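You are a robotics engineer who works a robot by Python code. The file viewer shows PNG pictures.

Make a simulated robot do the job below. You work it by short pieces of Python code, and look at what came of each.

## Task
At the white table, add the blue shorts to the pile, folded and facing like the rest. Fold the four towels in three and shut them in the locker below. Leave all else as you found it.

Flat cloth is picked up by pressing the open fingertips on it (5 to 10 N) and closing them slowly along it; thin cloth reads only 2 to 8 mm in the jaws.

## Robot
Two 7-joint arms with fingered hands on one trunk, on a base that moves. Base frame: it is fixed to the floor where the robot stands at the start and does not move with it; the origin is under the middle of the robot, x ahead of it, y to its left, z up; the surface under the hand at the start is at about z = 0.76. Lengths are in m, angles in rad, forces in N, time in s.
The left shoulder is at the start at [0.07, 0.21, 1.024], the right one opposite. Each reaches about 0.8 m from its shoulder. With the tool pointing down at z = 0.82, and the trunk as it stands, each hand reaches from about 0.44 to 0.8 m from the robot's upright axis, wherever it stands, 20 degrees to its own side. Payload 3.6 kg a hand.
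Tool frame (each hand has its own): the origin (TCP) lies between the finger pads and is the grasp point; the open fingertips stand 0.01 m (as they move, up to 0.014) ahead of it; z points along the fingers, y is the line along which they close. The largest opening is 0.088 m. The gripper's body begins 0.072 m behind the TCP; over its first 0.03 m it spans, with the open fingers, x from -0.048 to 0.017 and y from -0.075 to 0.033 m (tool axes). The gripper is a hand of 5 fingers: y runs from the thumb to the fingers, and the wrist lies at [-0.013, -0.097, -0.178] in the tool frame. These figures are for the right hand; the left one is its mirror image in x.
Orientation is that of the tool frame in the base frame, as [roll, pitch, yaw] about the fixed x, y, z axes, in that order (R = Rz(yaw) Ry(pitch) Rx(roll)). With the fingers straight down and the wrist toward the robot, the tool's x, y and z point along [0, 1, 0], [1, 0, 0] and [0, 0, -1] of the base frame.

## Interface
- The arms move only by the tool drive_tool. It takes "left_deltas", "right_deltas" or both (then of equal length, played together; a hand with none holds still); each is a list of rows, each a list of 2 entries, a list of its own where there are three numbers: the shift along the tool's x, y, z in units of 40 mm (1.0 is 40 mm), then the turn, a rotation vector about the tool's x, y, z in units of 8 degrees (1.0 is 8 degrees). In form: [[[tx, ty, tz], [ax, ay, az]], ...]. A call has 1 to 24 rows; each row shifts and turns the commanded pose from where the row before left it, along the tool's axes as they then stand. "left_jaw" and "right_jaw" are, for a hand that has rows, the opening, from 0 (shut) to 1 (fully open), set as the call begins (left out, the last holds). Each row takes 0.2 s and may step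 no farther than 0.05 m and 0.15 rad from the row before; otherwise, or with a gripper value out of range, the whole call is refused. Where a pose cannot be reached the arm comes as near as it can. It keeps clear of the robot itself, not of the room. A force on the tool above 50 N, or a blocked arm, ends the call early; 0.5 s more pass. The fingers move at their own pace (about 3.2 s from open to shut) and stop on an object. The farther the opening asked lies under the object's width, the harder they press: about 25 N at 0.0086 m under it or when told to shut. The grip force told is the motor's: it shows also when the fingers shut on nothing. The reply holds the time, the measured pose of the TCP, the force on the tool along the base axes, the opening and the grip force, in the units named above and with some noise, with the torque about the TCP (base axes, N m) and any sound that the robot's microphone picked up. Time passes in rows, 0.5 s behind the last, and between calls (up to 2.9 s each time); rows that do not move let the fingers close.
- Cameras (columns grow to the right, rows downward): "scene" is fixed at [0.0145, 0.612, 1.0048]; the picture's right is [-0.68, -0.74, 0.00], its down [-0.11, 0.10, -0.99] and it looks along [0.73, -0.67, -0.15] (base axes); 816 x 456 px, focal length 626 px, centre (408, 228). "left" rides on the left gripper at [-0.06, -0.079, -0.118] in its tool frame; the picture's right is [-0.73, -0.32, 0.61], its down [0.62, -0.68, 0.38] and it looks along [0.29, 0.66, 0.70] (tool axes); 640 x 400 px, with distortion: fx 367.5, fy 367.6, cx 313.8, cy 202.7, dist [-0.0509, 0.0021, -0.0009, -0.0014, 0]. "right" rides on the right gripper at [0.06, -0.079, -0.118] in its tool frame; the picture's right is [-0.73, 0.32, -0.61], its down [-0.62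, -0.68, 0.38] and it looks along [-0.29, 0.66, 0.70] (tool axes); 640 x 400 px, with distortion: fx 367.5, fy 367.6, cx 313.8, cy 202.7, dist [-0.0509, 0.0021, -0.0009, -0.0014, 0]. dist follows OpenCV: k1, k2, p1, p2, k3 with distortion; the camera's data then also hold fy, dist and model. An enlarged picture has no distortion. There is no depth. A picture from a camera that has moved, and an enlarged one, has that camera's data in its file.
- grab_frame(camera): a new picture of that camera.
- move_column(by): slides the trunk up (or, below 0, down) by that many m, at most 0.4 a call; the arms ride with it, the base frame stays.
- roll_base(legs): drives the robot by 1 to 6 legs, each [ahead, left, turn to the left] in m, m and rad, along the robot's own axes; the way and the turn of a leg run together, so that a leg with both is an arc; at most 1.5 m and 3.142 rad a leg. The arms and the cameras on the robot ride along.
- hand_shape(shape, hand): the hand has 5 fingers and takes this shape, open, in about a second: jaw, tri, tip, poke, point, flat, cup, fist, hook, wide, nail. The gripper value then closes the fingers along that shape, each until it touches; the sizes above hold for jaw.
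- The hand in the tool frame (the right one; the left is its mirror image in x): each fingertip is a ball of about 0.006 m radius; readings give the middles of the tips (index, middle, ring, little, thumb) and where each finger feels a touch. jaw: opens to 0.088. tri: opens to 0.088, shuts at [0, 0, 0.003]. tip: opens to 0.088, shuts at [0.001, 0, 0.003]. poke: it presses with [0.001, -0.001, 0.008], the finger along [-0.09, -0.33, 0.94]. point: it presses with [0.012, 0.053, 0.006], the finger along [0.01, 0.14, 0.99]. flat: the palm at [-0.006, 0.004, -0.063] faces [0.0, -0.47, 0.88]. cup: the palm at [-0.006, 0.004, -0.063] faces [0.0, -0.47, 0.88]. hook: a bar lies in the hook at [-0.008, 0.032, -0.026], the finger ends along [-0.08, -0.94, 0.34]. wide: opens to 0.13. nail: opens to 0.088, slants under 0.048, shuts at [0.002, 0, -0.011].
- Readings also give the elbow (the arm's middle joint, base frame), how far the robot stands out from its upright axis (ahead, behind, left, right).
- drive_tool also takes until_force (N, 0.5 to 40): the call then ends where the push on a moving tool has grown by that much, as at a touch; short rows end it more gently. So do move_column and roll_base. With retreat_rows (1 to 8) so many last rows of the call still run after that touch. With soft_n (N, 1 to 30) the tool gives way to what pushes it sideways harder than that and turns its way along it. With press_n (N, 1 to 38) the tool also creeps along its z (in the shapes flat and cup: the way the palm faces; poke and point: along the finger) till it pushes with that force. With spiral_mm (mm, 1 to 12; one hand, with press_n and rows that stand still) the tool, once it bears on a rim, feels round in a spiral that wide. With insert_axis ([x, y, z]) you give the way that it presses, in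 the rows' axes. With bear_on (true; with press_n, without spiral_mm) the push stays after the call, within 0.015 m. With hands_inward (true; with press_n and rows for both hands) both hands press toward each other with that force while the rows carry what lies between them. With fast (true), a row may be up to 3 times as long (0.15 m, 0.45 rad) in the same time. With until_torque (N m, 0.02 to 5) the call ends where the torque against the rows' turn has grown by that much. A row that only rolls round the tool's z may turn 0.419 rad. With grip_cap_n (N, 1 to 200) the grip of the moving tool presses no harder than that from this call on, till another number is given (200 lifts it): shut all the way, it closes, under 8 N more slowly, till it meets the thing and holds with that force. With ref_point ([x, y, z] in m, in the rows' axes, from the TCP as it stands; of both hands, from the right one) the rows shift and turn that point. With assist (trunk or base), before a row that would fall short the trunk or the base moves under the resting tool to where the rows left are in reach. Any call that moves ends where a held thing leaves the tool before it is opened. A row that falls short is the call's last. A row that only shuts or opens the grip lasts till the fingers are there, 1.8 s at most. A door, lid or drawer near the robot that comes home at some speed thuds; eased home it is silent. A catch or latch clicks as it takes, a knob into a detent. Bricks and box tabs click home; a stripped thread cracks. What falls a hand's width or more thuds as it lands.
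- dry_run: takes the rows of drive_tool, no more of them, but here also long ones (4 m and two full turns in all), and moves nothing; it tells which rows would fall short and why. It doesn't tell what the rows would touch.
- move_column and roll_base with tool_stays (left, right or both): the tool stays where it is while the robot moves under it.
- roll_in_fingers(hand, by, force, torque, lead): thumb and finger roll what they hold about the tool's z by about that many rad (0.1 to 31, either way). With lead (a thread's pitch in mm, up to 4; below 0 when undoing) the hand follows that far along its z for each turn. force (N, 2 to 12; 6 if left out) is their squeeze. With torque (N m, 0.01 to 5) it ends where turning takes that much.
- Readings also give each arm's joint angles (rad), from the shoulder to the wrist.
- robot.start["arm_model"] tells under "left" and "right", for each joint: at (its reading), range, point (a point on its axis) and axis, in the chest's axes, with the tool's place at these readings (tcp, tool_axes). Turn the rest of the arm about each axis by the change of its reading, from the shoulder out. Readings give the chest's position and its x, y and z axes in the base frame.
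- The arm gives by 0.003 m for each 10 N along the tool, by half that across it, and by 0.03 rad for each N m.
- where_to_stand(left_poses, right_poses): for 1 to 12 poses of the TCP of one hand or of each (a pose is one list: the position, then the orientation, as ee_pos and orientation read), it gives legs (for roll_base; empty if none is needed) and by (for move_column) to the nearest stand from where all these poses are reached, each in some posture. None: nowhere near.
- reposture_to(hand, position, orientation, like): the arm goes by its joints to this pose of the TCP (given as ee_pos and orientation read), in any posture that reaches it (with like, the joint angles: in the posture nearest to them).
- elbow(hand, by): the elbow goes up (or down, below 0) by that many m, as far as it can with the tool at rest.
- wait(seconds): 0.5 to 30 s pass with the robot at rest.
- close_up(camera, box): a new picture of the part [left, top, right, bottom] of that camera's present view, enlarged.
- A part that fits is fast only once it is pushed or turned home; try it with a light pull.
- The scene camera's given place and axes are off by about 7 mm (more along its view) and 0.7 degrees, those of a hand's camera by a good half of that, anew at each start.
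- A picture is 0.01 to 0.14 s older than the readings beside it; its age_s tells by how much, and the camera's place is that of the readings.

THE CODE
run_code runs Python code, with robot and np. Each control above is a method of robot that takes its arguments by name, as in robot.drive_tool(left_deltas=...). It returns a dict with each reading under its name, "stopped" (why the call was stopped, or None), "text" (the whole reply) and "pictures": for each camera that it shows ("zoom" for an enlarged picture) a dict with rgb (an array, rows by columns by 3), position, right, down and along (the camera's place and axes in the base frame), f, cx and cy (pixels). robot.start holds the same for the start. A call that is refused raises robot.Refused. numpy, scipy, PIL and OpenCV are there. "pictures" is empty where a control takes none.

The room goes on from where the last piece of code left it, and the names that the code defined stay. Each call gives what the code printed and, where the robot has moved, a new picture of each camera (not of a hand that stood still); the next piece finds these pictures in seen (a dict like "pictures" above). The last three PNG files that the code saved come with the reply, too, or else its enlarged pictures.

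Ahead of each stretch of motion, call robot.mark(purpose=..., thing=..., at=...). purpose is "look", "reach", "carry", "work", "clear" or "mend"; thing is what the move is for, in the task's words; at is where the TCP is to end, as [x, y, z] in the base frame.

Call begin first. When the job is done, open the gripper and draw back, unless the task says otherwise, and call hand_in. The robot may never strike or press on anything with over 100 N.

Request:
begin()

```text
The code runs in /workdir/runs/start0.
time_s: 0.0
left_ee_pos: [0.4765, 0.352, 0.9769]
left_orientation: [3.142, 0.0, 1.571]
left_force: [0.0, 0.0, 0.0]
left_moment: [0.0, 0.0, 0.0]
left_width: 0.0878
left_grasp_force: 0.1
left_shape: jaw
left_fingertips: [[-0.0052, 0.0485, 0.0019], [0.0092, 0.0501, 0.0024], [0.0228, 0.0501, 0.0002], [0.036, 0.0482, -0.0159], [0.0003, -0.05, 0.0002]]
left_joint angles: [2.543, 1.37, -2.199, 2.019, 1.491, -1.264, 0.642]
left_elbow: [0.132, 0.506, 1.084]
right_ee_pos: [0.5491, -0.1153, 0.9195]
right_orientation: [-3.14, 0.0, 1.571]
right_force: [0.0, 0.0, 0.0]
right_moment: [0.0, 0.0, 0.0]
right_width: 0.0878
right_grasp_force: 0.0
right_shape: jaw
right_fingertips: [[0.0048, 0.0486, 0.0016], [-0.0088, 0.0496, 0.0033], [-0.0224, 0.0499, -0.0002], [-0.0368, 0.0477, -0.0154], [-0.0001, -0.0499, 0.0011]]
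right_joint angles: [2.049, 0.67, -1.923, 1.899, 1.279, -1.189, 1.309]
right_elbow: [0.303, -0.38, 1.133]
trunk travel left (down, up): [-0.56, 0.38]
robot x, y, heading: [0.0027, -0.0011, 0.003]
stands out: [0.61, 0.27, 0.58, 0.45]
chest position: [0.0026, 0.0008, 1.0239]
chest axes: [[1.0, 0.0, -0.0025], [0.0, 1.0, -0.0008], [0.0025, 0.0008, 1.0]]
at 0 s; pictures: scene, right, left
```

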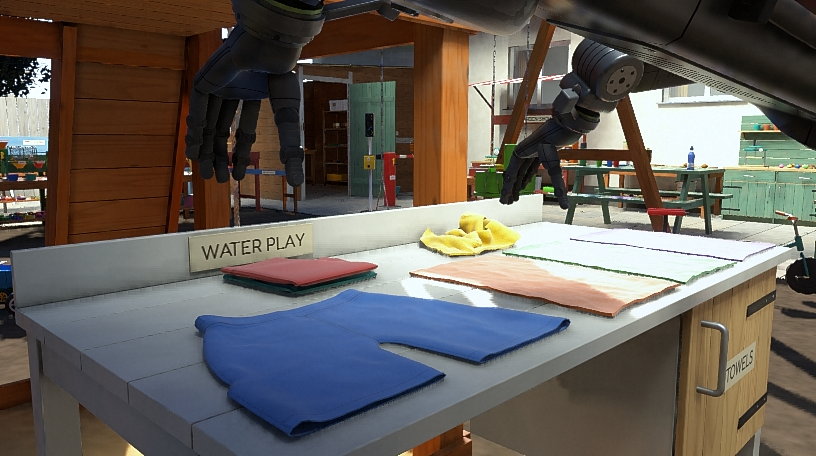

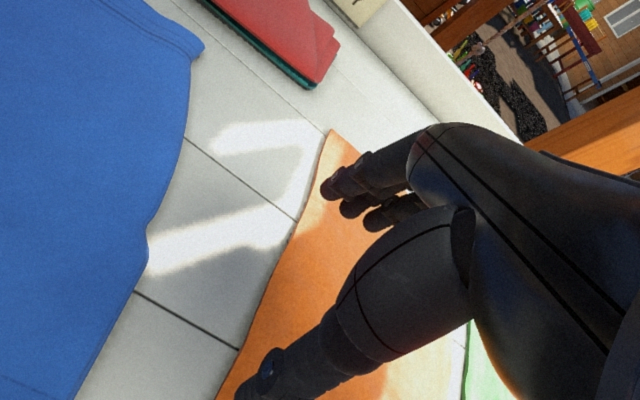

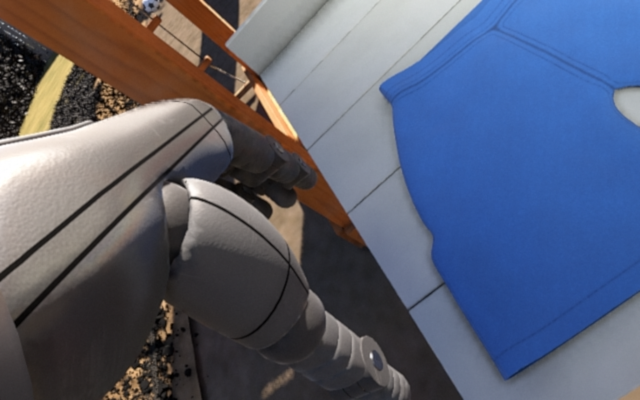

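```python
import numpy as np, cv2, os
from PIL import Image
print(robot.start.keys())
print(robot.start['arm_model'])
for k,v in robot.start['pictures'].items():
    print(k,{a:b for a,b in v.items() if a!='rgb'})
z=robot.close_up(camera='scene',box=[200,230,400,320])
print(z['text']); print({a:b for a,b in z['pictures']['zoom'].items() if a!='rgb'})
Image.fromarray(z['pictures']['zoom']['rgb']).save('a.png')
z=robot.close_up(camera='scene',box=[400,190,816,340])
Image.fromarray(z['pictures']['zoom']['rgb']).save('b.png')
z=robot.close_up(camera='scene',box=[560,240,816,456])
Image.fromarray(z['pictures']['zoom']['rgb']).save('c.png')
```

```text
dict_keys(['stopped', 'text', 'time_s', 'left_ee_pos', 'left_orientation', 'left_force', 'left_moment', 'left_width', 'left_grasp_force', 'left_shape', 'left_fingertips', 'left_joint angles', 'left_elbow', 'right_ee_pos', 'right_orientation', 'right_force', 'right_moment', 'right_width', 'right_grasp_force', 'right_shape', 'right_fingertips', 'right_joint angles', 'right_elbow', 'trunk travel left (down, up)', 'robot x, y, heading', 'stands out', 'chest position', 'chest axes', 'pictures', 'arm_model'])
{'left': {'at': [2.54207, 1.37061, -2.19911, 2.02004, 1.49121, -1.26362, 0.64176], 'range': [[-1.15192, 2.96706], [-0.40143, 2.56563], [-2.56563, 2.56563], [0.03491, 2.51327], [-2.86234, 2.86234], [-1.41372, 1.41372], [-3.00197, 3.00197]], 'point': [[0.0675, 0.1415, 0.0004], [0.0675, 0.2095, 0.0005], [0.0777, 0.2996, 0.0157], [0.1289, 0.5054, 0.0606], [0.2173, 0.4758, 0.0897], [0.3739, 0.3628, 0.1335], [0.4072, 0.3629, 0.0897]], 'axis': [[0.0, -1.0, -0.0008], [-0.827, -0.0005, 0.5622], [-0.1118, -0.9799, -0.1653], [0.3452, 0.1176, -0.9311], [-0.7909, 0.5706, -0.2211], [-0.4763, -0.8008, -0.3632], [-0.6054, -0.0009, 0.7959]], 'slides':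 [False, False, False, False, False, False, False], 'tcp': [0.4716, 0.3504, -0.0439], 'tool_axes': [[-0.0003, 1.0, 0.0009], [1.0, 0.0003, 0.0045], [0.0045, 0.0009, -1.0]]}, 'right': {'at': [2.04884, 0.67073, -1.92335, 1.89979, 1.28002, -1.18909, 1.30935], 'range': [[-1.15192, 2.96706], [-0.40143, 2.56563], [-2.56563, 2.56563], [0.03491, 2.51327], [-2.86234, 2.86234], [-1.41372, 1.41372], [-3.00197, 3.00197]], 'point': [[0.0675, -0.1432, 0.0002], [0.0675, -0.2111, 0.0001], [0.1314, -0.2684, 0.0334], [0.3003, -0.3805, 0.11], [0.3645, -0.3072, 0.1056], [0.447, -0.1296, 0.0757], [0.4802, -0.1295, 0.0319]], 'axis': [[0.0, -1.0, -0.0008], [0.4623, 0.0007, -0.8867], [0.6946, -0.6219, 0.3616], [-0.2435, 0.2697, 0.9316], [0.4162, 0.8967, -0.1508], [0.7695, -0.2589, 0.5838], [0.6046, 0.0009, -0.7965]], 'slides': [False, False, False, False, False, False, False], 'tcp': [0.5445, -0.1168, -0.1017], 'tool_axes': [[-0.0002, 1.0, 0.0009], [1.0, 0.0002, 0.0035], [0.0035, 0.0009, -1.0]]}}
scene {'position': array([0.0145, 0.612 , 1.0048]), 'right': array([-0.6755, -0.7373,  0.    ]), 'down': array([-0.1094,  0.1002, -0.9889]), 'along': array([ 0.7292, -0.6681, -0.1483]), 'f': 626.4, 'cx': 408.0, 'cy': 228.0, 'age_s': 0.075}
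right {'position': array([ 0.4705, -0.0549,  1.0373]), 'right': array([ 0.3228, -0.7257,  0.6076]), 'down': array([-0.6804, -0.6241, -0.384 ]), 'along': array([ 0.6579, -0.2894, -0.6953]), 'f': 367.5, 'cx': 313.8, 'cy': 202.7, 'fy': 367.6, 'dist': array([-0.0509,  0.0021, -0.0009, -0.0014,  0.    ]), 'model': 'radial', 'age_s': 0.091}
left {'position': array([0.3978, 0.2918, 1.094 ]), 'right': array([-0.3213, -0.7262, -0.6078]), 'down': array([-0.681 ,  0.6232, -0.3846]), 'along': array([ 0.6581,  0.2904, -0.6947]), 'f': 367.5, 'cx': 313.8, 'cy': 202.7, 'fy': 367.6, 'dist': array([-0.0509,  0.0021, -0.0009, -0.0014,  0.    ]), 'model': 'radial', 'age_s': 0.078}
4.08 times; it has an f, cx and cy of its own
{'position': array([0.0145, 0.612 , 1.0048]), 'right': array([-0.6755, -0.7373,  0.    ]), 'down': array([-0.1094,  0.1002, -0.9889]), 'along': array([ 0.7292, -0.6681, -0.1483]), 'f': 2555.8, 'cx': 848.6, 'cy': 36.2, 'age_s': 0.075}
at 0 s; pictures: a.png, b.png, c.png
```

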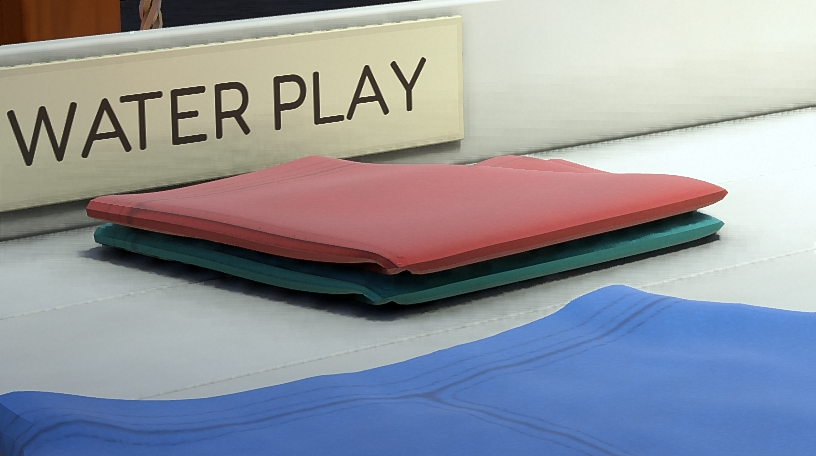

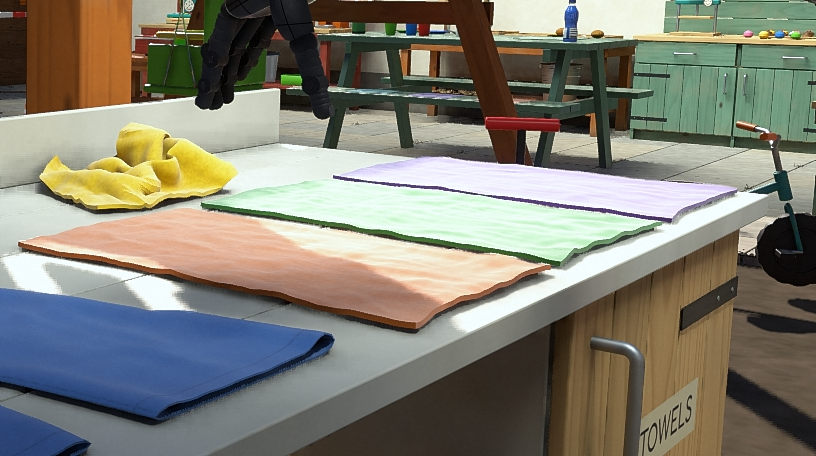

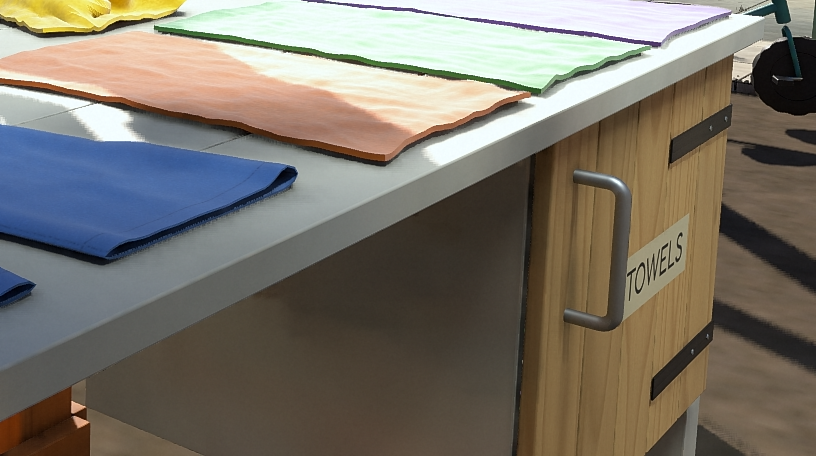

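```python
from scipy.spatial.transform import Rotation as Rot
from PIL import ImageDraw
def proj(c,P):
    P=np.asarray(P,float); d=P-c['position']
    zz=d@c['along']; x=(d@c['right'])/zz; y=(d@c['down'])/zz
    if 'dist' in c:
        k1,k2,p1,p2,k3=c['dist']; r2=x*x+y*y; s=1+k1*r2+k2*r2**2+k3*r2**3
        bad=r2>2.5
        x,y=x*s+2*p1*x*y+p2*(r2+2*x*x), y*s+p1*(r2+2*y*y)+2*p2*x*y
        zz=np.where(bad,-1,zz)
    return np.stack([c['cx']+c['f']*x, c['cy']+c.get('fy',c['f'])*y],-1), zz
def ray(c,u,v):
    x=(u-c['cx'])/c['f']; y=(v-c['cy'])/c.get('fy',c['f'])
    if 'dist' in c:
        K=np.array([[c['f'],0,c['cx']],[0,c.get('fy',c['f']),c['cy']],[0,0,1]])
        x,y=cv2.undistortPoints(np.array([[[u,v]]],float),K,np.array(c['dist'],float))[0,0]
    d=c['along']+x*c['right']+y*c['down']; return d/np.linalg.norm(d)
def hit(c,u,v,z=0.76,ax=2):
    d=ray(c,u,v); return c['position']+d*(z-c['position'][ax])/d[ax]
def tri(*obs):
    A=np.zeros((3,3));b=np.zeros(3)
    for c,u,v in obs:
        d=ray(c,u,v); M=np.eye(3)-np.outer(d,d); A+=M; b+=M@c['position']
    p=np.linalg.solve(A,b)
    return p,[np.linalg.norm(np.cross(p-c['position'],ray(c,u,v))) for c,u,v in obs]
def ortho(c,xr,yr,z=0.76,ppm=1000,name=None,grid=0.05):
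    xs=xr[1]-np.arange(int((xr[1]-xr[0])*ppm))/ppm; ys=yr[1]-np.arange(int((yr[1]-yr[0])*ppm))/ppm
    X,Y=np.meshgrid(xs,ys,indexing='ij'); uv,zz=proj(c,np.stack([X,Y,np.full_like(X,z)],-1))
    uv[zz<=0]=-10
    im=cv2.remap(np.ascontiguousarray(c['rgb']),uv[...,0].astype('f4'),uv[...,1].astype('f4'),cv2.INTER_CUBIC)
    if grid:
        ov=im.copy()
        for x in np.arange(np.ceil(xr[0]/grid)*grid,xr[1],grid):
            r=int(round((xr[1]-x)*ppm)); cv2.line(ov,(0,r),(im.shape[1],r),(255,255,0),1)
        for y in np.arange(np.ceil(yr[0]/grid)*grid,yr[1],grid):
            r=int(round((yr[1]-y)*ppm)); cv2.line(ov,(r,0),(r,im.shape[0]),(255,255,0),1)
        im=cv2.addWeighted(im,0.75,ov,0.25,0)
        for x in np.arange(np.ceil(xr[0]/grid)*grid,xr[1],grid):
            r=int(round((xr[1]-x)*ppm)); cv2.putText(im,'%.2f'%x,(2,r-2),0,0.4,(255,0,255),1)
        for y in np.arange(np.ceil(yr[0]/grid)*grid,yr[1],grid):
            r=int(round((yr[1]-y)*ppm)); cv2.putText(im,'%.2f'%y,(r-16,12),0,0.38,(255,0,255),1)
    if name: Image.fromarray(im).save(name)
    return im
S=robot.start['pictures']
ortho(S['scene'],(0.3,1.1),(-1.0,0.55),name='a.png',grid=0.1,ppm=900)
ortho(S['left'],(0.3,1.1),(-0.3,0.55),name='b.png')
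ortho(S['right'],(0.3,1.1),(-0.5,0.35),name='c.png')
```

```text
at 0 s; pictures: a.png, b.png, c.png
```

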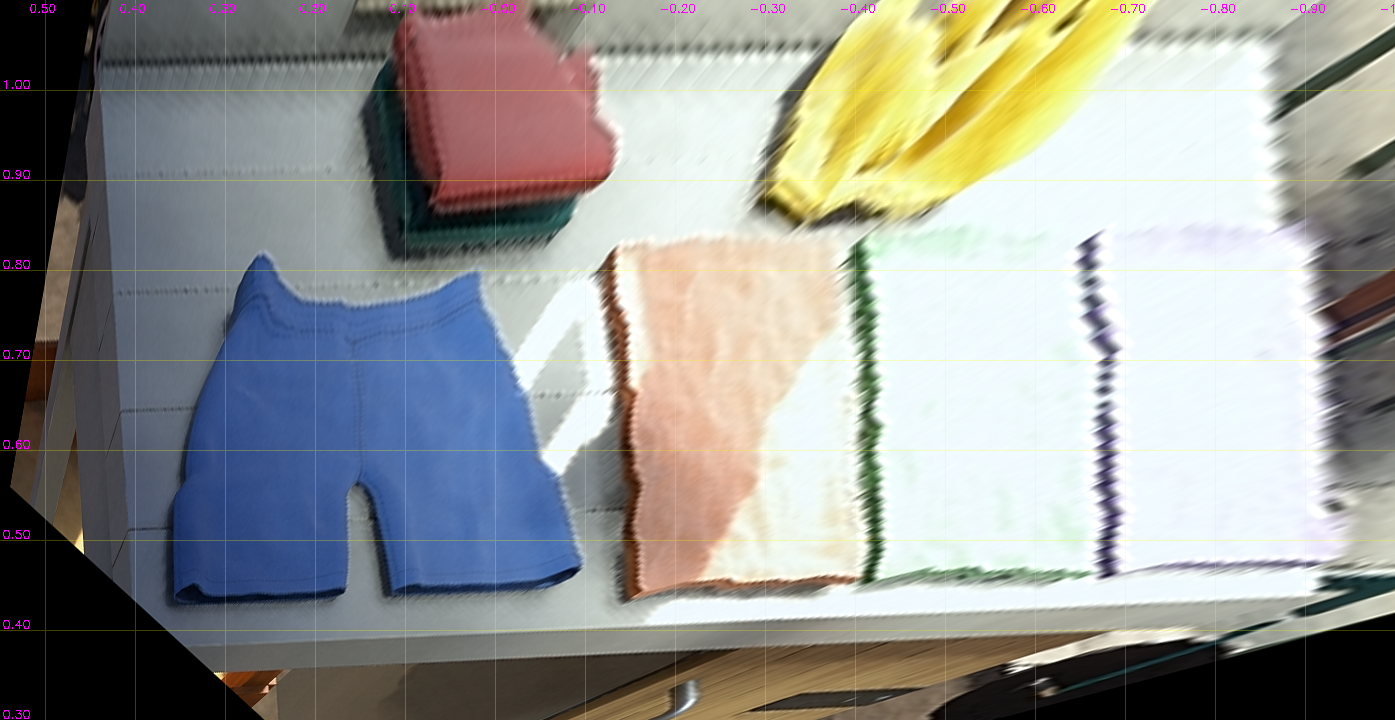

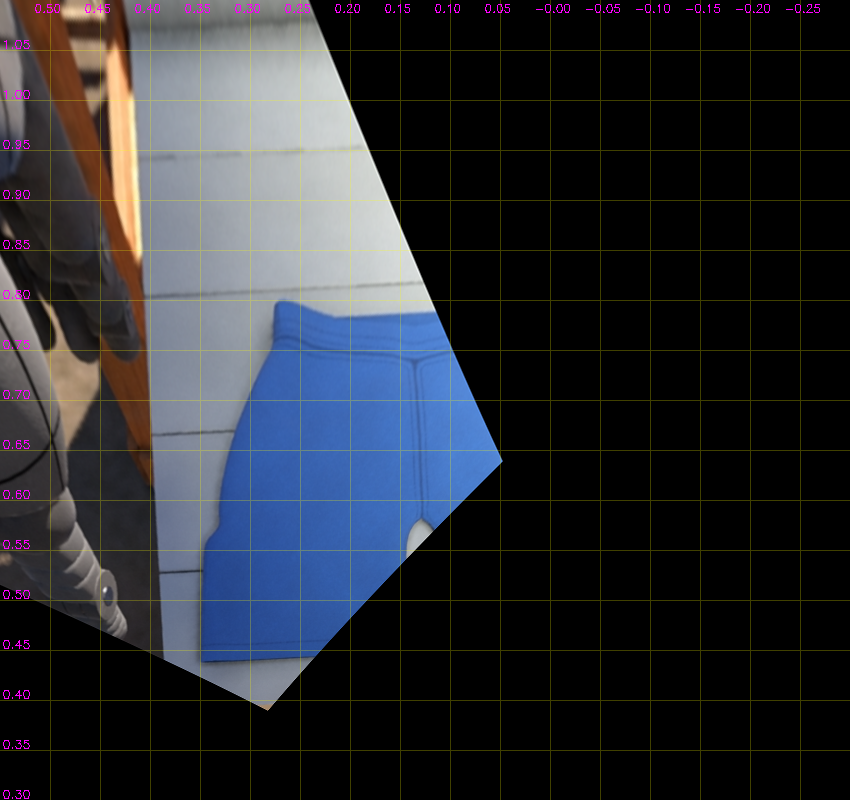

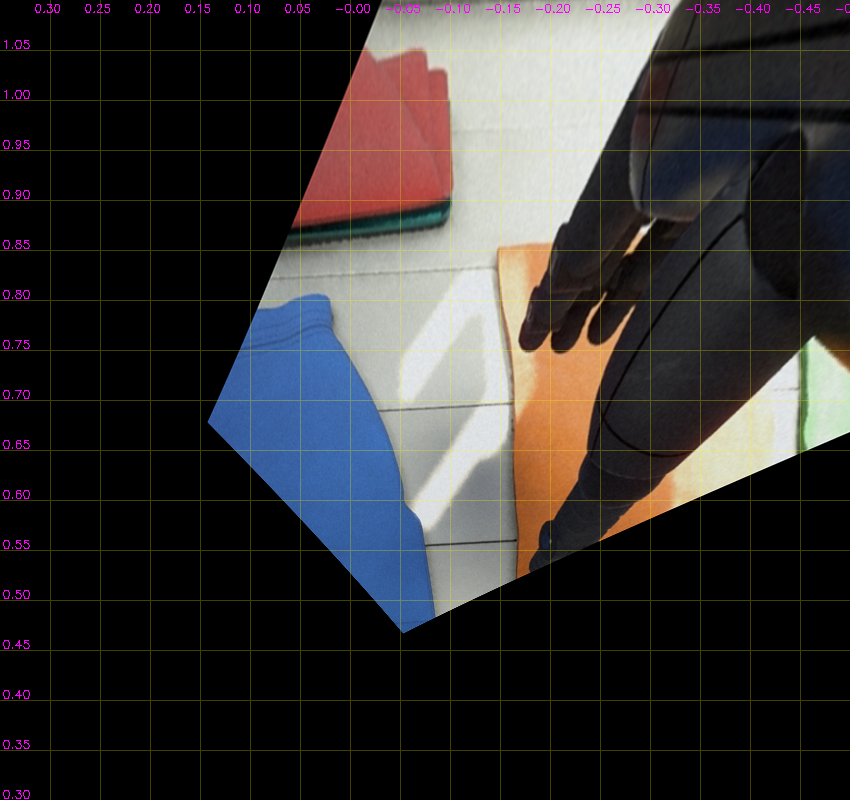

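```python
def zoom(cam,box,name=None):
    z=robot.close_up(camera=cam,box=box)['pictures']['zoom']
    if name: Image.fromarray(z['rgb']).save(name)
    return z
zp1=zoom('scene',[215,245,315,305],'a.png')
zp2=zoom('scene',[285,245,385,305],'b.png')
zp3=zoom('right',[190,0,360,106],'c.png')
```

```text
at 0 s; pictures: a.png, b.png, c.png
```

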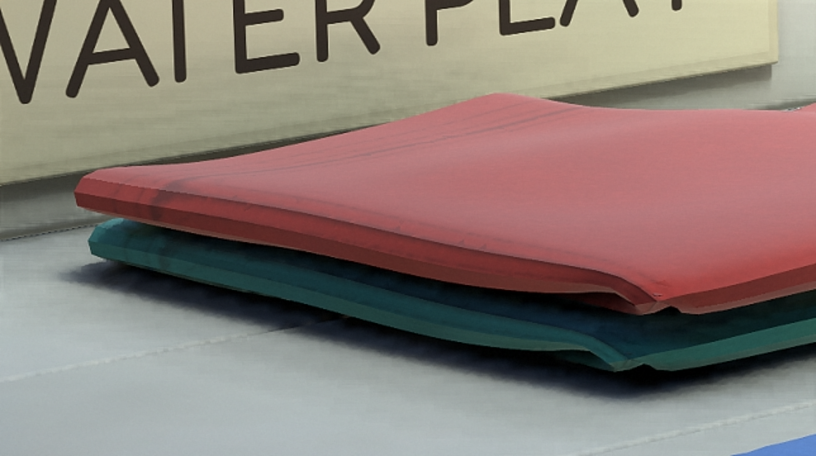

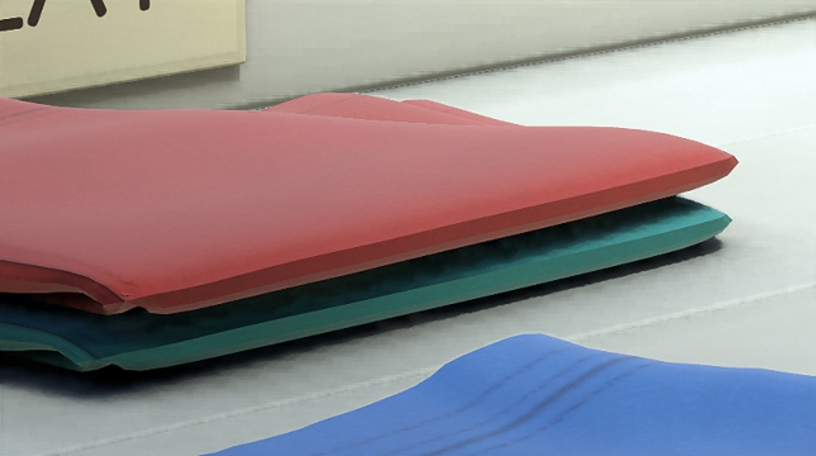

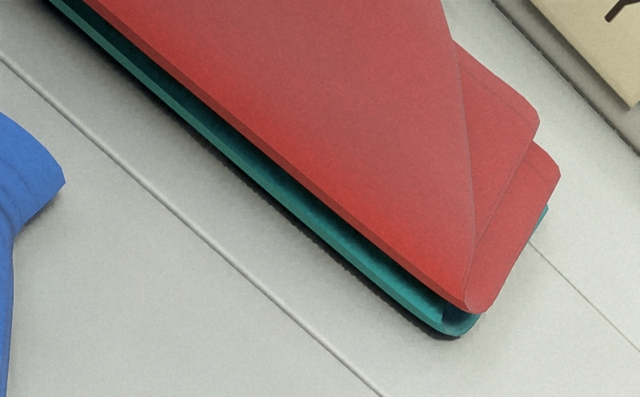

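```python
z1=zoom('scene',[180,280,380,392],'a.png')
z2=zoom('scene',[0,232,400,456],'b.png')
z3=zoom('scene',[405,200,535,272],'c.png')
sc=S['scene']
for n,(u,v) in dict(tab_far_left=(17,310),tab_right_near=(791,248),front1=(400,409),front2=(600,327)).items(): print(n,hit(sc,u,v).round(3))
print(tri((S['left'],613,94),(sc,379,345)))
print(tri((S['left'],503,379),(sc,290,437)))
print(tri((S['left'],380,87),(sc,195,321)))
print(tri((S['right'],204,48),(sc,351,290)))
print(tri((S['right'],331,130),(sc,410,273)))
print(tri((S['right'],316,83),(sc,378,266)))
```

```text
tab_far_left [1.016 0.44  0.76 ]
tab_right_near [ 0.44  -0.906  0.76 ]
front1 [0.413 0.257 0.76 ]
front2 [ 0.42  -0.094  0.76 ]
(array([0.58979982, 0.12887513, 0.74495227]), [np.float64(0.0037190407921853063), np.float64(0.0037190407921852773)])
(array([0.44099086, 0.35262115, 0.75530399]), [np.float64(0.001324028830653242), np.float64(0.0013240288306533444)])
(array([0.80214197, 0.2739451 , 0.75695474]), [np.float64(0.0018903732709542776), np.float64(0.001890373270954207)])
(array([0.79790323, 0.01984159, 0.75935598]), [np.float64(0.0020345894449903456), np.float64(0.002034589444990193)])
(array([ 0.84801335, -0.15139469,  0.75523347]), [np.float64(0.0054042607548205925), np.float64(0.00540426075482067)])
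(array([ 0.87524625, -0.09831277,  0.77201825]), [np.float64(0.005201949172883149), np.float64(0.005201949172883034)])
at 0 s; pictures: a.png, b.png, c.png
```

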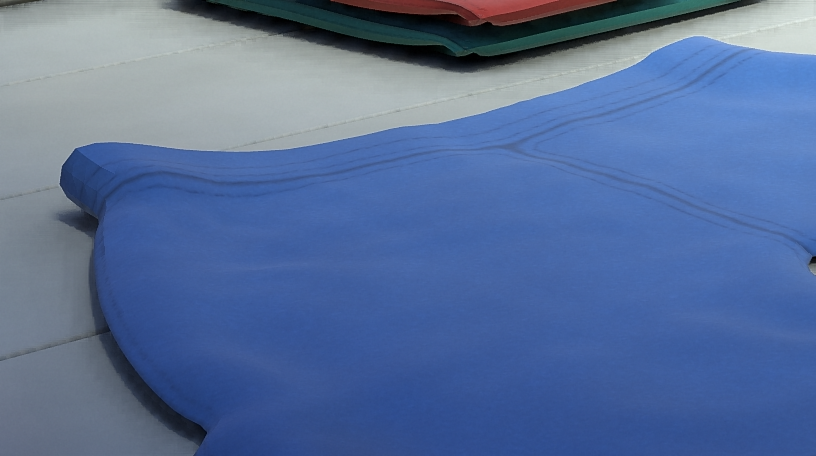

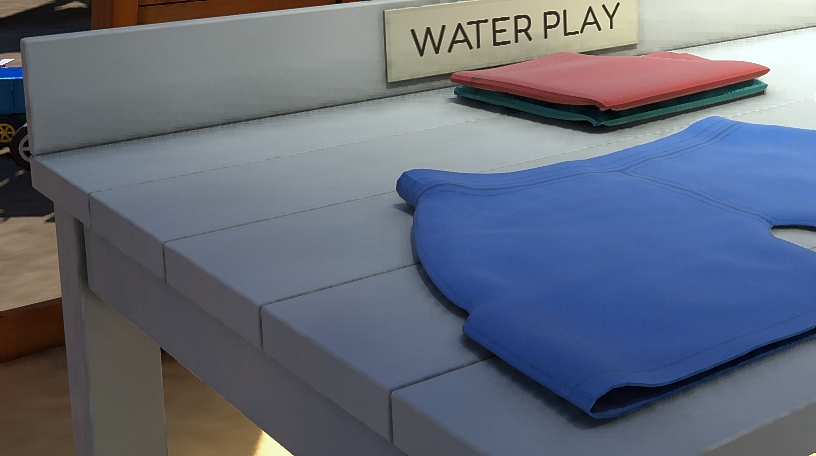

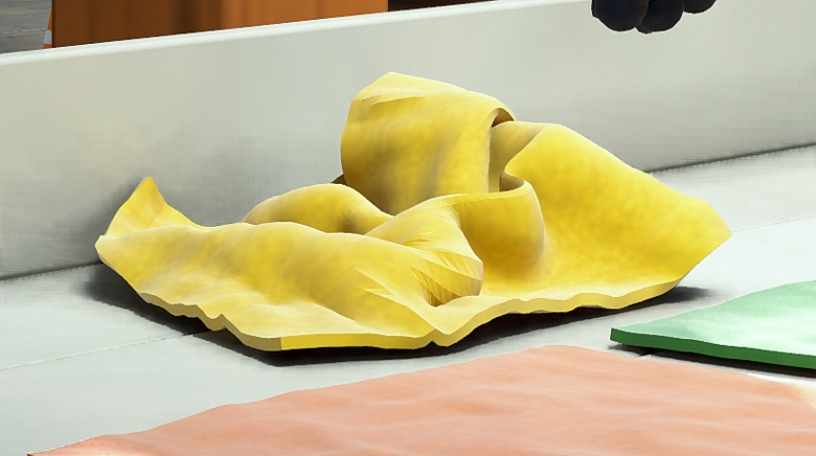

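```python
from scipy.optimize import least_squares
from scipy.spatial.transform import Slerp
AM=robot.start['arm_model']
R0=np.array([[0,1,0],[1,0,0],[0,0,-1.]]).T
def RT(psi=0,th=0,ph=0):
    return Rot.from_euler('z',psi,degrees=True).as_matrix()@R0@Rot.from_euler('x',-th,degrees=True).as_matrix()@Rot.from_euler('y',ph,degrees=True).as_matrix()
def rpy(R): return Rot.from_matrix(R).as_euler('xyz')
def pose6(p,R): return [float(a) for a in list(p)+list(rpy(R))]
def fk(h,q):
    m=AM[h]; R=np.eye(3); t=np.zeros(3); pts=[]
    for i in range(7):
        a=np.array(m['axis'][i]); a/=np.linalg.norm(a); p=np.array(m['point'][i])
        pts.append(R@p+t)
        Ri=Rot.from_rotvec(a*(q[i]-m['at'][i])).as_matrix()
        t=R@(p-Ri@p)+t; R=R@Ri
    return R@np.array(m['tcp'])+t, R@np.array(m['tool_axes']).T, np.array(pts)
def ik(h,p,R,base,q0=None,w=0.002):
    # base = x,y,heading,chest z
    Rb=Rot.from_euler('z',base[2]).as_matrix(); c=np.array([base[0],base[1],base[3]])
    pl=Rb.T@(np.array(p)-c); Rl=Rb.T@R
    rg=np.array(AM[h]['range']); q0=np.array(AM[h]['at'] if q0 is None else q0)
    lo,hi=rg[:,0]+0.04,rg[:,1]-0.04
    def f(q):
        a,B,_=fk(h,q); return np.r_[a-pl,0.2*Rot.from_matrix(B@Rl.T).as_rotvec(),w*(q-q0)]
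    s=least_squares(f,np.clip(q0,lo+1e-3,hi-1e-3),bounds=(lo,hi))
    a,B,pts=fk(h,s.x)
    return s.x,np.linalg.norm(a-pl),np.degrees(np.linalg.norm(Rot.from_matrix(B@Rl.T).as_rotvec())),pts@Rb.T+c
for x in [0.8,0.9,0.95,1.0,1.05,1.1,1.2]:
    r=robot.where_to_stand(right_poses=[pose6([x,0.0,0.8],RT(0,0))])
    print(x,r['text'])
```

```text
0.8 legs: [[0.225, 0.0, 0.0]]
by: 0.0
0.9 legs: [[0.3, 0.0, 0.0]]
by: 0.0
0.95 legs: [[0.375, 0.0, 0.0]]
by: 0.0
1.0 legs: [[0.45, -0.075, 0.0]]
by: 0.0
1.05 legs: [[0.375, 0.0, 0.0], [0.0, 0.0, 0.262]]
by: 0.0
1.1 legs: [[0.375, 0.0, 0.0], [0.0, 0.0, 0.524]]
by: 0.0
1.2 legs: None
by: None
at 0 s; pictures: scene
```

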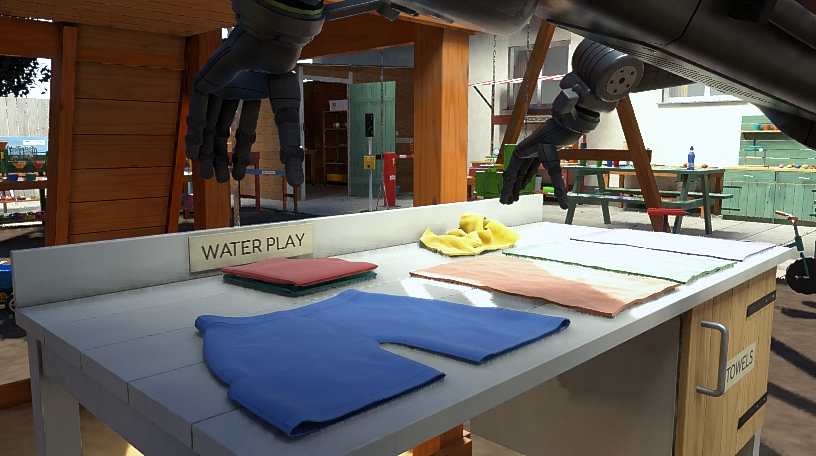

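```python
np.set_printoptions(precision=3,suppress=True,linewidth=160)
def chk(h,poses,base,q0=None,verbose=True):
    q=q0; out=[]
    for p,R in poses:
        q,ep,er,pts=ik(h,p,R,base,q); out.append((q,ep,er,pts))
        if verbose: print(h,np.array(p),'err %.3f %.1f'%(ep,er),'q',q.round(2),'elb',pts[3].round(2),'wr',pts[5].round(2))
    return out
for base in [(0.10,0.08,0,1.024),(0.10,0.10,0,0.98)]:
    print(base)
    chk('left',[([0.77,0.24,0.765],RT(-60)),([0.77,0.24,0.765],RT(-90)),([0.78,0.14,0.87],RT(-90)),([0.78,0.04,0.78],RT(-90)),([0.78,0.04,0.78],RT(-90,-30))],base)
    chk('right',[([0.47,0.31,0.765],RT(90)),([0.48,0.13,0.95],RT(90)),([0.49,-0.05,0.78],RT(90)),([0.49,-0.05,0.78],RT(90,30))],base)
    chk('right',[([0.62,0.04,0.765],RT(0)),([0.8,0.03,0.99],RT(0,20)),([0.97,0.01,0.96],RT(0,45)),([0.93,0.01,0.88],RT(0,40)),([0.88,0.01,0.81],RT(0,40))],base)
    chk('left',[([0.62,0.04,0.765],RT(0)),([0.8,0.03,0.99],RT(0,20)),([0.97,0.01,0.96],RT(0,45)),([0.93,0.01,0.88],RT(0,40)),([0.88,0.01,0.81],RT(0,40))],base)
```

```text
(0.1, 0.08, 0, 1.024)
left [0.77  0.24  0.765] err 0.000 0.0 q [ 1.45  0.47 -1.63  0.82  2.07 -0.95 -0.89] elb [0.45 0.4  0.99] wr [0.73 0.33 0.94]
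left [0.77  0.24  0.765] err 0.011 3.1 q [ 1.46  0.17 -1.82  0.21  2.47 -1.37 -1.65] elb [0.47 0.31 0.98] wr [0.76 0.33 0.95]
left [0.78 0.14 0.87] err 0.013 3.9 q [ 1.67  0.   -2.18  0.22  2.82 -1.37 -1.45] elb [0.47 0.27 1.04] wr [0.77 0.24 1.05]
left [0.78 0.04 0.78] err 0.023 6.6 q [ 1.51 -0.16 -2.13  0.19  2.75 -1.13 -1.42] elb [0.46 0.22 0.99] wr [0.75 0.15 0.96]
left [0.78 0.04 0.78] err 0.038 10.7 q [ 1.57 -0.32 -2.35  0.19  2.44 -1.19 -1.15] elb [0.45 0.17 1.  ] wr [0.72 0.06 0.98]
right [0.47  0.31  0.765] err 0.000 0.0 q [ 1.52 -0.1  -1.78  1.52  1.48 -0.72  0.08] elb [ 0.47 -0.07  1.  ] wr [0.48 0.21 0.94]
right [0.48 0.13 0.95] err 0.000 0.0 q [ 1.77  0.5  -1.46  1.97  1.87 -1.05 -0.08] elb [ 0.44 -0.25  1.09] wr [0.49 0.03 1.13]
right [ 0.49 -0.05  0.78] err 0.000 0.0 q [ 1.44  1.07 -1.65  2.13  1.8  -0.9  -0.66] elb [ 0.34 -0.39  1.  ] wr [ 0.5  -0.15  0.96]
right [ 0.49 -0.05  0.78] err 0.000 0.0 q [ 1.01  1.2  -1.37  1.99  2.46 -0.75 -1.45] elb [ 0.29 -0.41  0.96] wr [ 0.5  -0.22  0.89]
right [0.62  0.04  0.765] err 0.000 0.0 q [ 1.72  0.43 -2.01  1.89  0.88 -1.17  1.71] elb [ 0.46 -0.23  1.05] wr [0.52 0.03 0.94]
right [0.8  0.03 0.99] err 0.000 0.0 q [ 1.94  0.31 -1.85  1.29  1.05 -1.01  1.22] elb [ 0.45 -0.2   1.13] wr [0.65 0.02 1.12]
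right [0.97 0.01 0.96] err 0.019 1.5 q [ 1.59 -0.12 -2.03  0.2   0.66 -0.29  1.4 ] elb [ 0.47 -0.07  1.02] wr [ 0.76 -0.01  1.01]
right [0.93 0.01 0.88] err 0.000 0.0 q [ 1.56  0.01 -2.04  0.53  0.45 -0.46  1.64] elb [ 0.47 -0.11  1.01] wr [ 0.74 -0.    0.95]
right [0.88 0.01 0.81] err 0.000 0.0 q [ 1.51  0.19 -2.02  0.96  0.11 -0.72  1.93] elb [ 0.47 -0.16  0.99] wr [ 0.69 -0.    0.88]
left [0.62  0.04  0.765] err 0.000 0.0 q [ 1.72  0.17 -2.    1.72  0.97 -1.19  1.77] elb [0.47 0.32 1.06] wr [0.52 0.05 0.94]
left [0.8  0.03 0.99] err 0.000 0.0 q [ 1.92  0.01 -1.85  1.03  1.1  -1.04  1.24] elb [0.46 0.27 1.12] wr [0.65 0.04 1.12]
left [0.97 0.01 0.96] err 0.057 5.2 q [ 1.59 -0.31 -2.1   0.19  0.57 -0.41  1.59] elb [0.45 0.17 1.02] wr [0.72 0.06 1.01]
left [0.93 0.01 0.88] err 0.031 3.3 q [ 1.49 -0.34 -2.1   0.19  0.59 -0.45  1.57] elb [0.45 0.16 0.99] wr [0.71 0.05 0.95]
left [0.88 0.01 0.81] err 0.003 0.4 q [ 1.36 -0.36 -2.02  0.22  0.32 -0.55  1.73] elb [0.44 0.16 0.95] wr [0.69 0.03 0.88]
(0.1, 0.1, 0, 0.98)
left [0.77  0.24  0.765] err 0.000 0.0 q [ 1.54  0.46 -1.65  0.87  2.05 -0.98 -0.79] elb [0.45 0.42 0.97] wr [0.73 0.33 0.94]
left [0.77  0.24  0.765] err 0.008 2.5 q [ 1.58  0.15 -2.19  0.27  2.82 -1.37 -1.61] elb [0.47 0.33 0.97] wr [0.77 0.34 0.94]
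left [0.78 0.14 0.87] err 0.015 4.9 q [ 1.75 -0.01 -2.17  0.26  2.82 -1.37 -1.38] elb [0.47 0.28 1.02] wr [0.76 0.24 1.04]
left [0.78 0.04 0.78] err 0.024 6.8 q [ 1.58 -0.19 -2.13  0.19  2.75 -1.16 -1.35] elb [0.46 0.23 0.97] wr [0.75 0.15 0.96]
left [0.78 0.04 0.78] err 0.041 11.7 q [ 1.64 -0.35 -2.34  0.19  2.46 -1.24 -1.12] elb [0.45 0.19 0.98] wr [0.72 0.07 0.98]
right [0.47  0.31  0.765] err 0.000 0.0 q [ 1.59 -0.02 -1.71  1.63  1.53 -0.79  0.1 ] elb [ 0.47 -0.08  0.98] wr [0.48 0.21 0.94]
right [0.48 0.13 0.95] err 0.000 0.0 q [ 1.81  0.54 -1.36  1.95  1.96 -1.16 -0.11] elb [ 0.44 -0.24  1.05] wr [0.49 0.03 1.13]
right [ 0.49 -0.05  0.78] err 0.000 0.0 q [ 1.47  1.14 -1.53  2.14  1.89 -1.02 -0.68] elb [ 0.32 -0.38  0.97] wr [ 0.5  -0.15  0.96]
right [ 0.49 -0.05  0.78] err 0.000 0.0 q [ 1.12  1.28 -1.37  2.03  2.52 -0.83 -1.4 ] elb [ 0.27 -0.4   0.94] wr [ 0.5  -0.22  0.89]
right [0.62  0.04  0.765] err 0.000 0.0 q [ 1.82  0.51 -1.99  1.95  0.98 -1.18  1.64] elb [ 0.44 -0.24  1.04] wr [0.52 0.03 0.94]
right [0.8  0.03 0.99] err 0.000 0.0 q [ 2.01  0.34 -1.83  1.26  1.14 -1.03  1.11] elb [ 0.44 -0.19  1.1 ] wr [0.65 0.02 1.12]
right [0.97 0.01 0.96] err 0.016 1.5 q [ 1.66 -0.09 -1.97  0.2   0.88 -0.29  1.13] elb [ 0.47 -0.06  1.  ] wr [ 0.76 -0.01  1.01]
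right [0.93 0.01 0.88] err 0.000 0.0 q [ 1.64  0.11 -1.96  0.66  0.52 -0.5   1.5 ] elb [ 0.48 -0.12  0.99] wr [ 0.74 -0.    0.95]
right [0.88 0.01 0.81] err 0.000 0.0 q [ 1.56  0.29 -1.92  1.07  0.17 -0.73  1.79] elb [ 0.47 -0.17  0.97] wr [ 0.69 -0.    0.88]
left [0.62  0.04  0.765] err 0.000 0.0 q [ 1.84  0.12 -1.99  1.69  1.11 -1.19  1.75] elb [0.47 0.32 1.05] wr [0.52 0.05 0.94]
left [0.8  0.03 0.99] err 0.000 0.0 q [ 1.98 -0.09 -1.85  0.86  1.23 -1.05  1.12] elb [0.45 0.25 1.1 ] wr [0.65 0.04 1.12]
left [0.97 0.01 0.96] err 0.063 6.5 q [ 1.66 -0.34 -2.11  0.19  0.69 -0.42  1.5 ] elb [0.45 0.18 0.99] wr [0.72 0.07 1.  ]
left [0.93 0.01 0.88] err 0.035 4.1 q [ 1.55 -0.36 -2.    0.2   0.63 -0.49  1.45] elb [0.44 0.18 0.96] wr [0.71 0.05 0.95]
left [0.88 0.01 0.81] err 0.004 0.5 q [ 1.41 -0.36 -1.75  0.27  0.22 -0.62  1.56] elb [0.44 0.17 0.93] wr [0.69 0.03 0.88]
at 0 s; pictures: none, as the robot has not moved
```

```python
def Rx(a): return Rot.from_euler('x',a,degrees=True).as_matrix()
def Ry(a): return Rot.from_euler('y',a,degrees=True).as_matrix()
def Rz(a): return Rot.from_euler('z',a,degrees=True).as_matrix()
def segd(a,b,c,d):
    s=np.linspace(0,1,12)[:,None]; P=a+s*(b-a); Q=c+s*(d-c)
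    return np.linalg.norm(P[:,None]-Q[None],axis=-1).min()
def armd(pl,tl,pr,tr):
    L=[pl[1],pl[3],pl[5],np.array(tl)]; R=[pr[1],pr[3],pr[5],np.array(tr)]
    return min(segd(L[i],L[i+1],R[j],R[j+1]) for i in range(3) for j in range(3))
for base in [(0.11,0.16,0,1.024),(0.11,0.16,0,1.10)]:
    print('A',base)
    PL=[([0.745,0.245,0.765],RT(-60)),([0.75,0.14,0.87],Rx(10)@RT(-60)),([0.755,0.04,0.78],Rx(20)@RT(-60))]
    PR=[([0.49,0.31,0.765],RT(90)),([0.495,0.13,0.93],RT(90,15)),([0.50,-0.04,0.78],RT(90,35))]
    a=chk('left',PL,base);b=chk('right',PR,base)
    print([round(armd(a[i][3],PL[i][0],b[i][3],PR[i][0]),3) for i in range(3)])
    print('B',base)
    PR=[([0.745,0.245,0.765],RT(70)),([0.75,0.14,0.87],Rx(15)@RT(70)),([0.755,0.04,0.78],Rx(35)@RT(70))]
    PL=[([0.49,0.31,0.765],RT(-80)),([0.495,0.13,0.93],Rx(10)@RT(-80)),([0.50,-0.04,0.78],Rx(30)@RT(-80))]
    a=chk('left',PL,base);b=chk('right',PR,base)
    print([round(armd(a[i][3],PL[i][0],b[i][3],PR[i][0]),3) for i in range(3)])
ortho(S['left'],(0.42,0.85),(0.05,0.42),z=0.76,ppm=2000,name='a.png')
ortho(S['right'],(0.45,1.08),(-0.2,0.16),z=0.76,ppm=1600,name='b.png')
```

```text
A (0.11, 0.16, 0, 1.024)
left [0.745 0.245 0.765] err 0.000 0.0 q [ 1.5   0.48 -1.74  1.12  1.94 -0.79 -0.56] elb [0.46 0.48 1.  ] wr [0.71 0.34 0.94]
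left [0.75 0.14 0.87] err 0.000 0.0 q [ 1.73  0.12 -1.79  0.91  1.9  -1.02 -0.34] elb [0.48 0.38 1.07] wr [0.71 0.2  1.06]
left [0.755 0.04  0.78 ] err 0.012 3.2 q [ 1.48 -0.36 -1.61  0.31  1.53 -1.06 -0.43] elb [0.45 0.23 1.  ] wr [0.7  0.08 0.98]
right [0.49  0.31  0.765] err 0.000 0.0 q [ 1.56  0.15 -1.82  1.76  1.47 -0.68  0.06] elb [ 0.48 -0.07  1.01] wr [0.5  0.21 0.94]
right [0.495 0.13  0.93 ] err 0.000 0.0 q [ 1.58  0.9  -1.41  2.15  2.01 -0.86 -0.42] elb [ 0.39 -0.27  1.03] wr [ 0.51 -0.01  1.08]
right [ 0.5  -0.04  0.78] err 0.000 0.0 q [ 0.97  1.32 -1.37  1.85  2.73 -0.96 -1.76] elb [ 0.27 -0.34  0.97] wr [ 0.51 -0.22  0.87]
[np.float64(0.204), np.float64(0.231), np.float64(0.261)]
B (0.11, 0.16, 0, 1.024)
left [0.49  0.31  0.765] err 0.000 0.0 q [ 1.82  1.11 -2.17  2.21  1.77 -0.61 -0.52] elb [0.33 0.63 1.05] wr [0.49 0.41 0.94]
left [0.495 0.13  0.93 ] err 0.000 0.0 q [ 2.18  0.43 -1.9   2.    2.02 -0.84  0.03] elb [0.42 0.47 1.18] wr [0.49 0.2  1.12]
left [ 0.5  -0.04  0.78] err 0.000 0.0 q [ 1.73 -0.36 -1.89  1.22  1.74 -1.16  0.13] elb [0.45 0.24 1.06] wr [ 0.5  -0.04  0.98]
right [0.745 0.245 0.765] err 0.000 0.1 q [ 1.38 -0.05 -1.45  0.62  1.75 -0.96 -0.69] elb [ 0.48 -0.01  0.97] wr [0.72 0.15 0.94]
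right [0.75 0.14 0.87] err 0.000 0.0 q [ 1.41  0.36 -1.24  0.99  1.93 -1.05 -0.74] elb [ 0.47 -0.13  0.99] wr [0.73 0.   1.02]
right [0.755 0.04  0.78 ] err 0.000 0.0 q [ 1.11  0.42 -0.94  0.67  2.23 -1.21 -1.32] elb [ 0.44 -0.16  0.91] wr [ 0.73 -0.14  0.87]
[np.float64(0.263), np.float64(0.234), np.float64(0.111)]
A (0.11, 0.16, 0, 1.1)
left [0.745 0.245 0.765] err 0.000 0.0 q [ 1.34  0.42 -1.71  0.99  1.93 -0.71 -0.69] elb [0.46 0.47 1.03] wr [0.71 0.34 0.94]
left [0.75 0.14 0.87] err 0.000 0.0 q [ 1.6   0.12 -1.81  0.91  1.82 -0.91 -0.34] elb [0.49 0.38 1.1 ] wr [0.71 0.2  1.06]
left [0.755 0.04  0.78 ] err 0.018 4.5 q [ 1.34 -0.36 -1.6   0.29  1.44 -0.92 -0.43] elb [0.45 0.23 1.04] wr [0.69 0.08 0.98]
right [0.49  0.31  0.765] err 0.000 0.0 q [ 1.47  0.1  -1.97  1.66  1.39 -0.53  0.06] elb [ 0.48 -0.06  1.06] wr [0.5  0.21 0.94]
right [0.495 0.13  0.93 ] err 0.000 0.0 q [ 1.52  0.91 -1.6   2.16  1.91 -0.69 -0.52] elb [ 0.39 -0.28  1.09] wr [ 0.51 -0.01  1.08]
right [ 0.5  -0.04  0.78] err 0.000 0.0 q [ 0.79  1.21 -1.35  1.69  2.72 -0.96 -1.93] elb [ 0.28 -0.33  1.01] wr [ 0.51 -0.22  0.87]
[np.float64(0.203), np.float64(0.239), np.float64(0.26)]
B (0.11, 0.16, 0, 1.1)
left [0.49  0.31  0.765] err 0.000 0.0 q [ 1.64  1.03 -2.22  2.1   1.64 -0.45 -0.54] elb [0.36 0.62 1.1 ] wr [0.49 0.41 0.94]
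left [0.495 0.13  0.93 ] err 0.000 0.0 q [ 2.03  0.41 -1.99  2.06  1.76 -0.73  0.16] elb [0.44 0.47 1.22] wr [0.49 0.2  1.12]
left [ 0.5  -0.04  0.78] err 0.000 0.0 q [ 1.45 -0.36 -1.85  1.14  1.46 -1.19  0.13] elb [0.45 0.23 1.06] wr [ 0.5  -0.04  0.98]
right [0.745 0.245 0.765] err 0.001 0.3 q [ 1.26 -0.21 -1.39  0.27  1.79 -0.91 -0.97] elb [0.46 0.04 1.02] wr [0.72 0.15 0.94]
right [0.75 0.14 0.87] err 0.000 0.0 q [ 1.27  0.34 -1.24  0.94  1.91 -0.98 -0.86] elb [ 0.47 -0.13  1.02] wr [0.73 0.   1.02]
right [0.755 0.04  0.78 ] err 0.004 1.0 q [ 1.12  0.22 -0.91  0.2   2.24 -1.31 -1.63] elb [ 0.46 -0.1   0.98] wr [ 0.73 -0.14  0.87]
[np.float64(0.263), np.float64(0.235), np.float64(0.059)]
at 0 s; pictures: a.png, b.png
```

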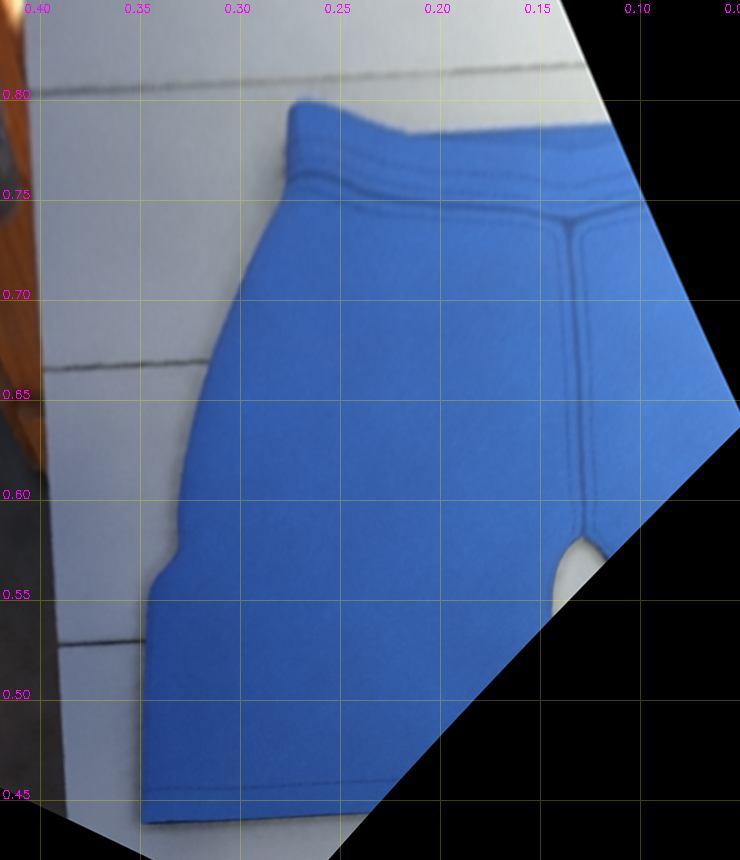

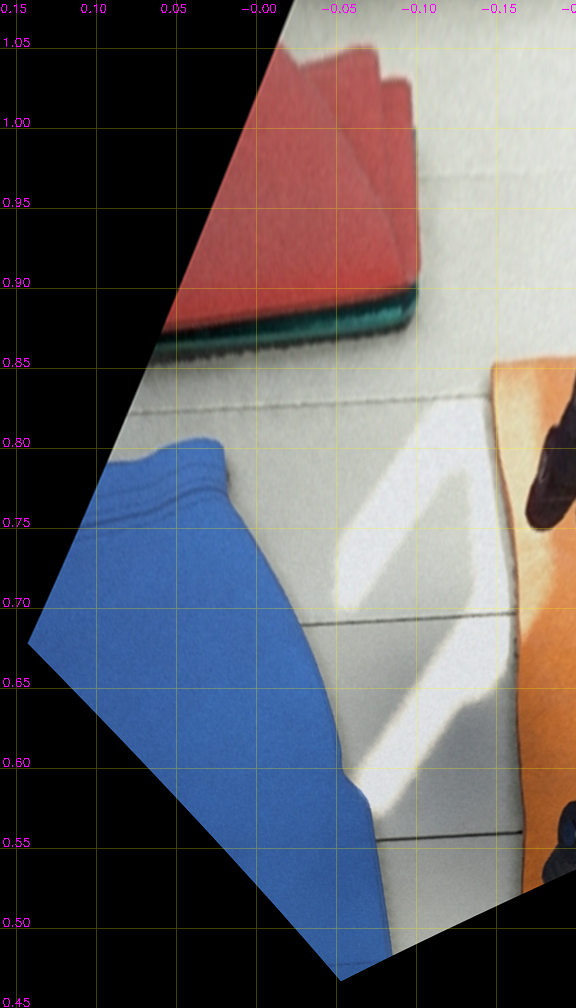

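```python
from scipy.interpolate import CubicSpline, PchipInterpolator
from scipy.spatial.transform import RotationSpline
last=robot.start; LOG=[]
def upd(r,show=True):
    global last
    last=r; LOG.append(r)
    if show:
        print('t %.1f stop=%s base=%s chest=%s'%(r['time_s'],r['stopped'],r['robot x, y, heading'],r['chest position']))
        for h in ('left','right'):
            if h+'_ee_pos' in r:
                print(' ',h,np.array(r[h+'_ee_pos']).round(4).tolist(),'F',r[h+'_force'],'w',r[h+'_width'],'g',r[h+'_grasp_force'],'q',r[h+'_joint angles'])
        ex=[l for l in r['text'].split('\n') if not any(l.startswith(k) for k in ('time_s','left_ee','right_ee','left_ori','right_ori','left_force:','right_force:','left_mom','right_mom','left_width','right_width','left_grasp_f','right_grasp_f','left_shape','right_shape','left_fingertips','right_fingertips','left_joint','right_joint','left_elbow','right_elbow','trunk travel','robot x','chest '))]
        print('  ',' | '.join(ex))
    return r
def cur(h):
    return np.array(last[h+'_ee_pos']),Rot.from_euler('xyz',last[h+'_orientation']).as_matrix()
def basepose():
    b=last['robot x, y, heading']; c=last['chest position']; return (c[0],c[1],b[2],c[2])
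def curve(wps,ts=None):
    P=np.array([w[0] for w in wps],float); Rr=Rot.from_matrix(np.array([w[1] for w in wps]))
    if ts is None:
        d=np.maximum(np.linalg.norm(np.diff(P,axis=0),axis=1),(Rr[:-1].inv()*Rr[1:]).magnitude()/3)+1e-6
        ts=np.r_[0,np.cumsum(d)]/d.sum()
    ts=np.array(ts,float)
    fp=PchipInterpolator(ts,P) ; fr=Slerp(ts,Rr)
    return fp,fr
def sample(wps,n,ts=None,ease=0.35):
    fp,fr=curve(wps,ts); u=np.linspace(0,1,n+1); s=np.clip((1-ease)*u+ease*(u*u*(3-2*u)),0,1)
    return [(fp(a),fr(a).as_matrix()) for a in s]
def torows(ps):
    return [[(A[1].T@(B[0]-A[0])/0.04).tolist(),(Rot.from_matrix(A[1].T@B[1]).as_rotvec()/np.radians(8)).tolist()] for A,B in zip(ps[:-1],ps[1:])]
def plan(L=None,R=None,step=0.04,astep=0.135,n=None,ts=None,ease=0.35,start=None):
    W={h:[(start or {}).get(h) or cur(h)]+[(np.array(p,float),r) for p,r in w] for h,w in (('left',L),('right',R)) if w}
    for k in ([n] if n else range(1,100)):
        ps={h:sample(w,k,ts,ease) for h,w in W.items()}
        rows={h:torows(p) for h,p in ps.items()}
        if all(np.linalg.norm(r[0])*0.04<=step and np.linalg.norm(r[1])*np.radians(8)<=astep for v in rows.values() for r in v): break
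    return {h+'_deltas':v for h,v in rows.items()},ps
def dry(rows):
    r=robot.dry_run(**rows); print('dry',len(list(rows.values())[0]),r['text'][:700]); return r
def jw(w): return float(np.clip(w/0.088,0,1))
def go(rows,**kw):
    return upd(robot.drive_tool(**rows,**kw))
Z=[[0,0,0],[0,0,0]]
robot.mark(purpose='reach',thing='blue shorts',at=[0.742,0.258,0.76])
r=upd(robot.roll_base(legs=[[0.115,0.09,-0.003]]))
```

```text
t 2.0 stop=None base=[0.1162, 0.0912, -0.005] chest=[0.1166, 0.0901, 1.0239]
  left [0.5909, 0.4407, 0.9774] F [-0.1, -0.2, 0.4] w 0.0878 g 0.0 q [2.541, 1.37, -2.199, 2.019, 1.492, -1.264, 0.641]
  right [0.6628, -0.0269, 0.9197] F [0.8, -0.3, 0.3] w 0.0878 g 0.1 q [2.049, 0.67, -1.923, 1.899, 1.281, -1.19, 1.309]
   stands out: [0.61, 0.27, 0.58, 0.45]
at 2 s; pictures: scene, right, left
```

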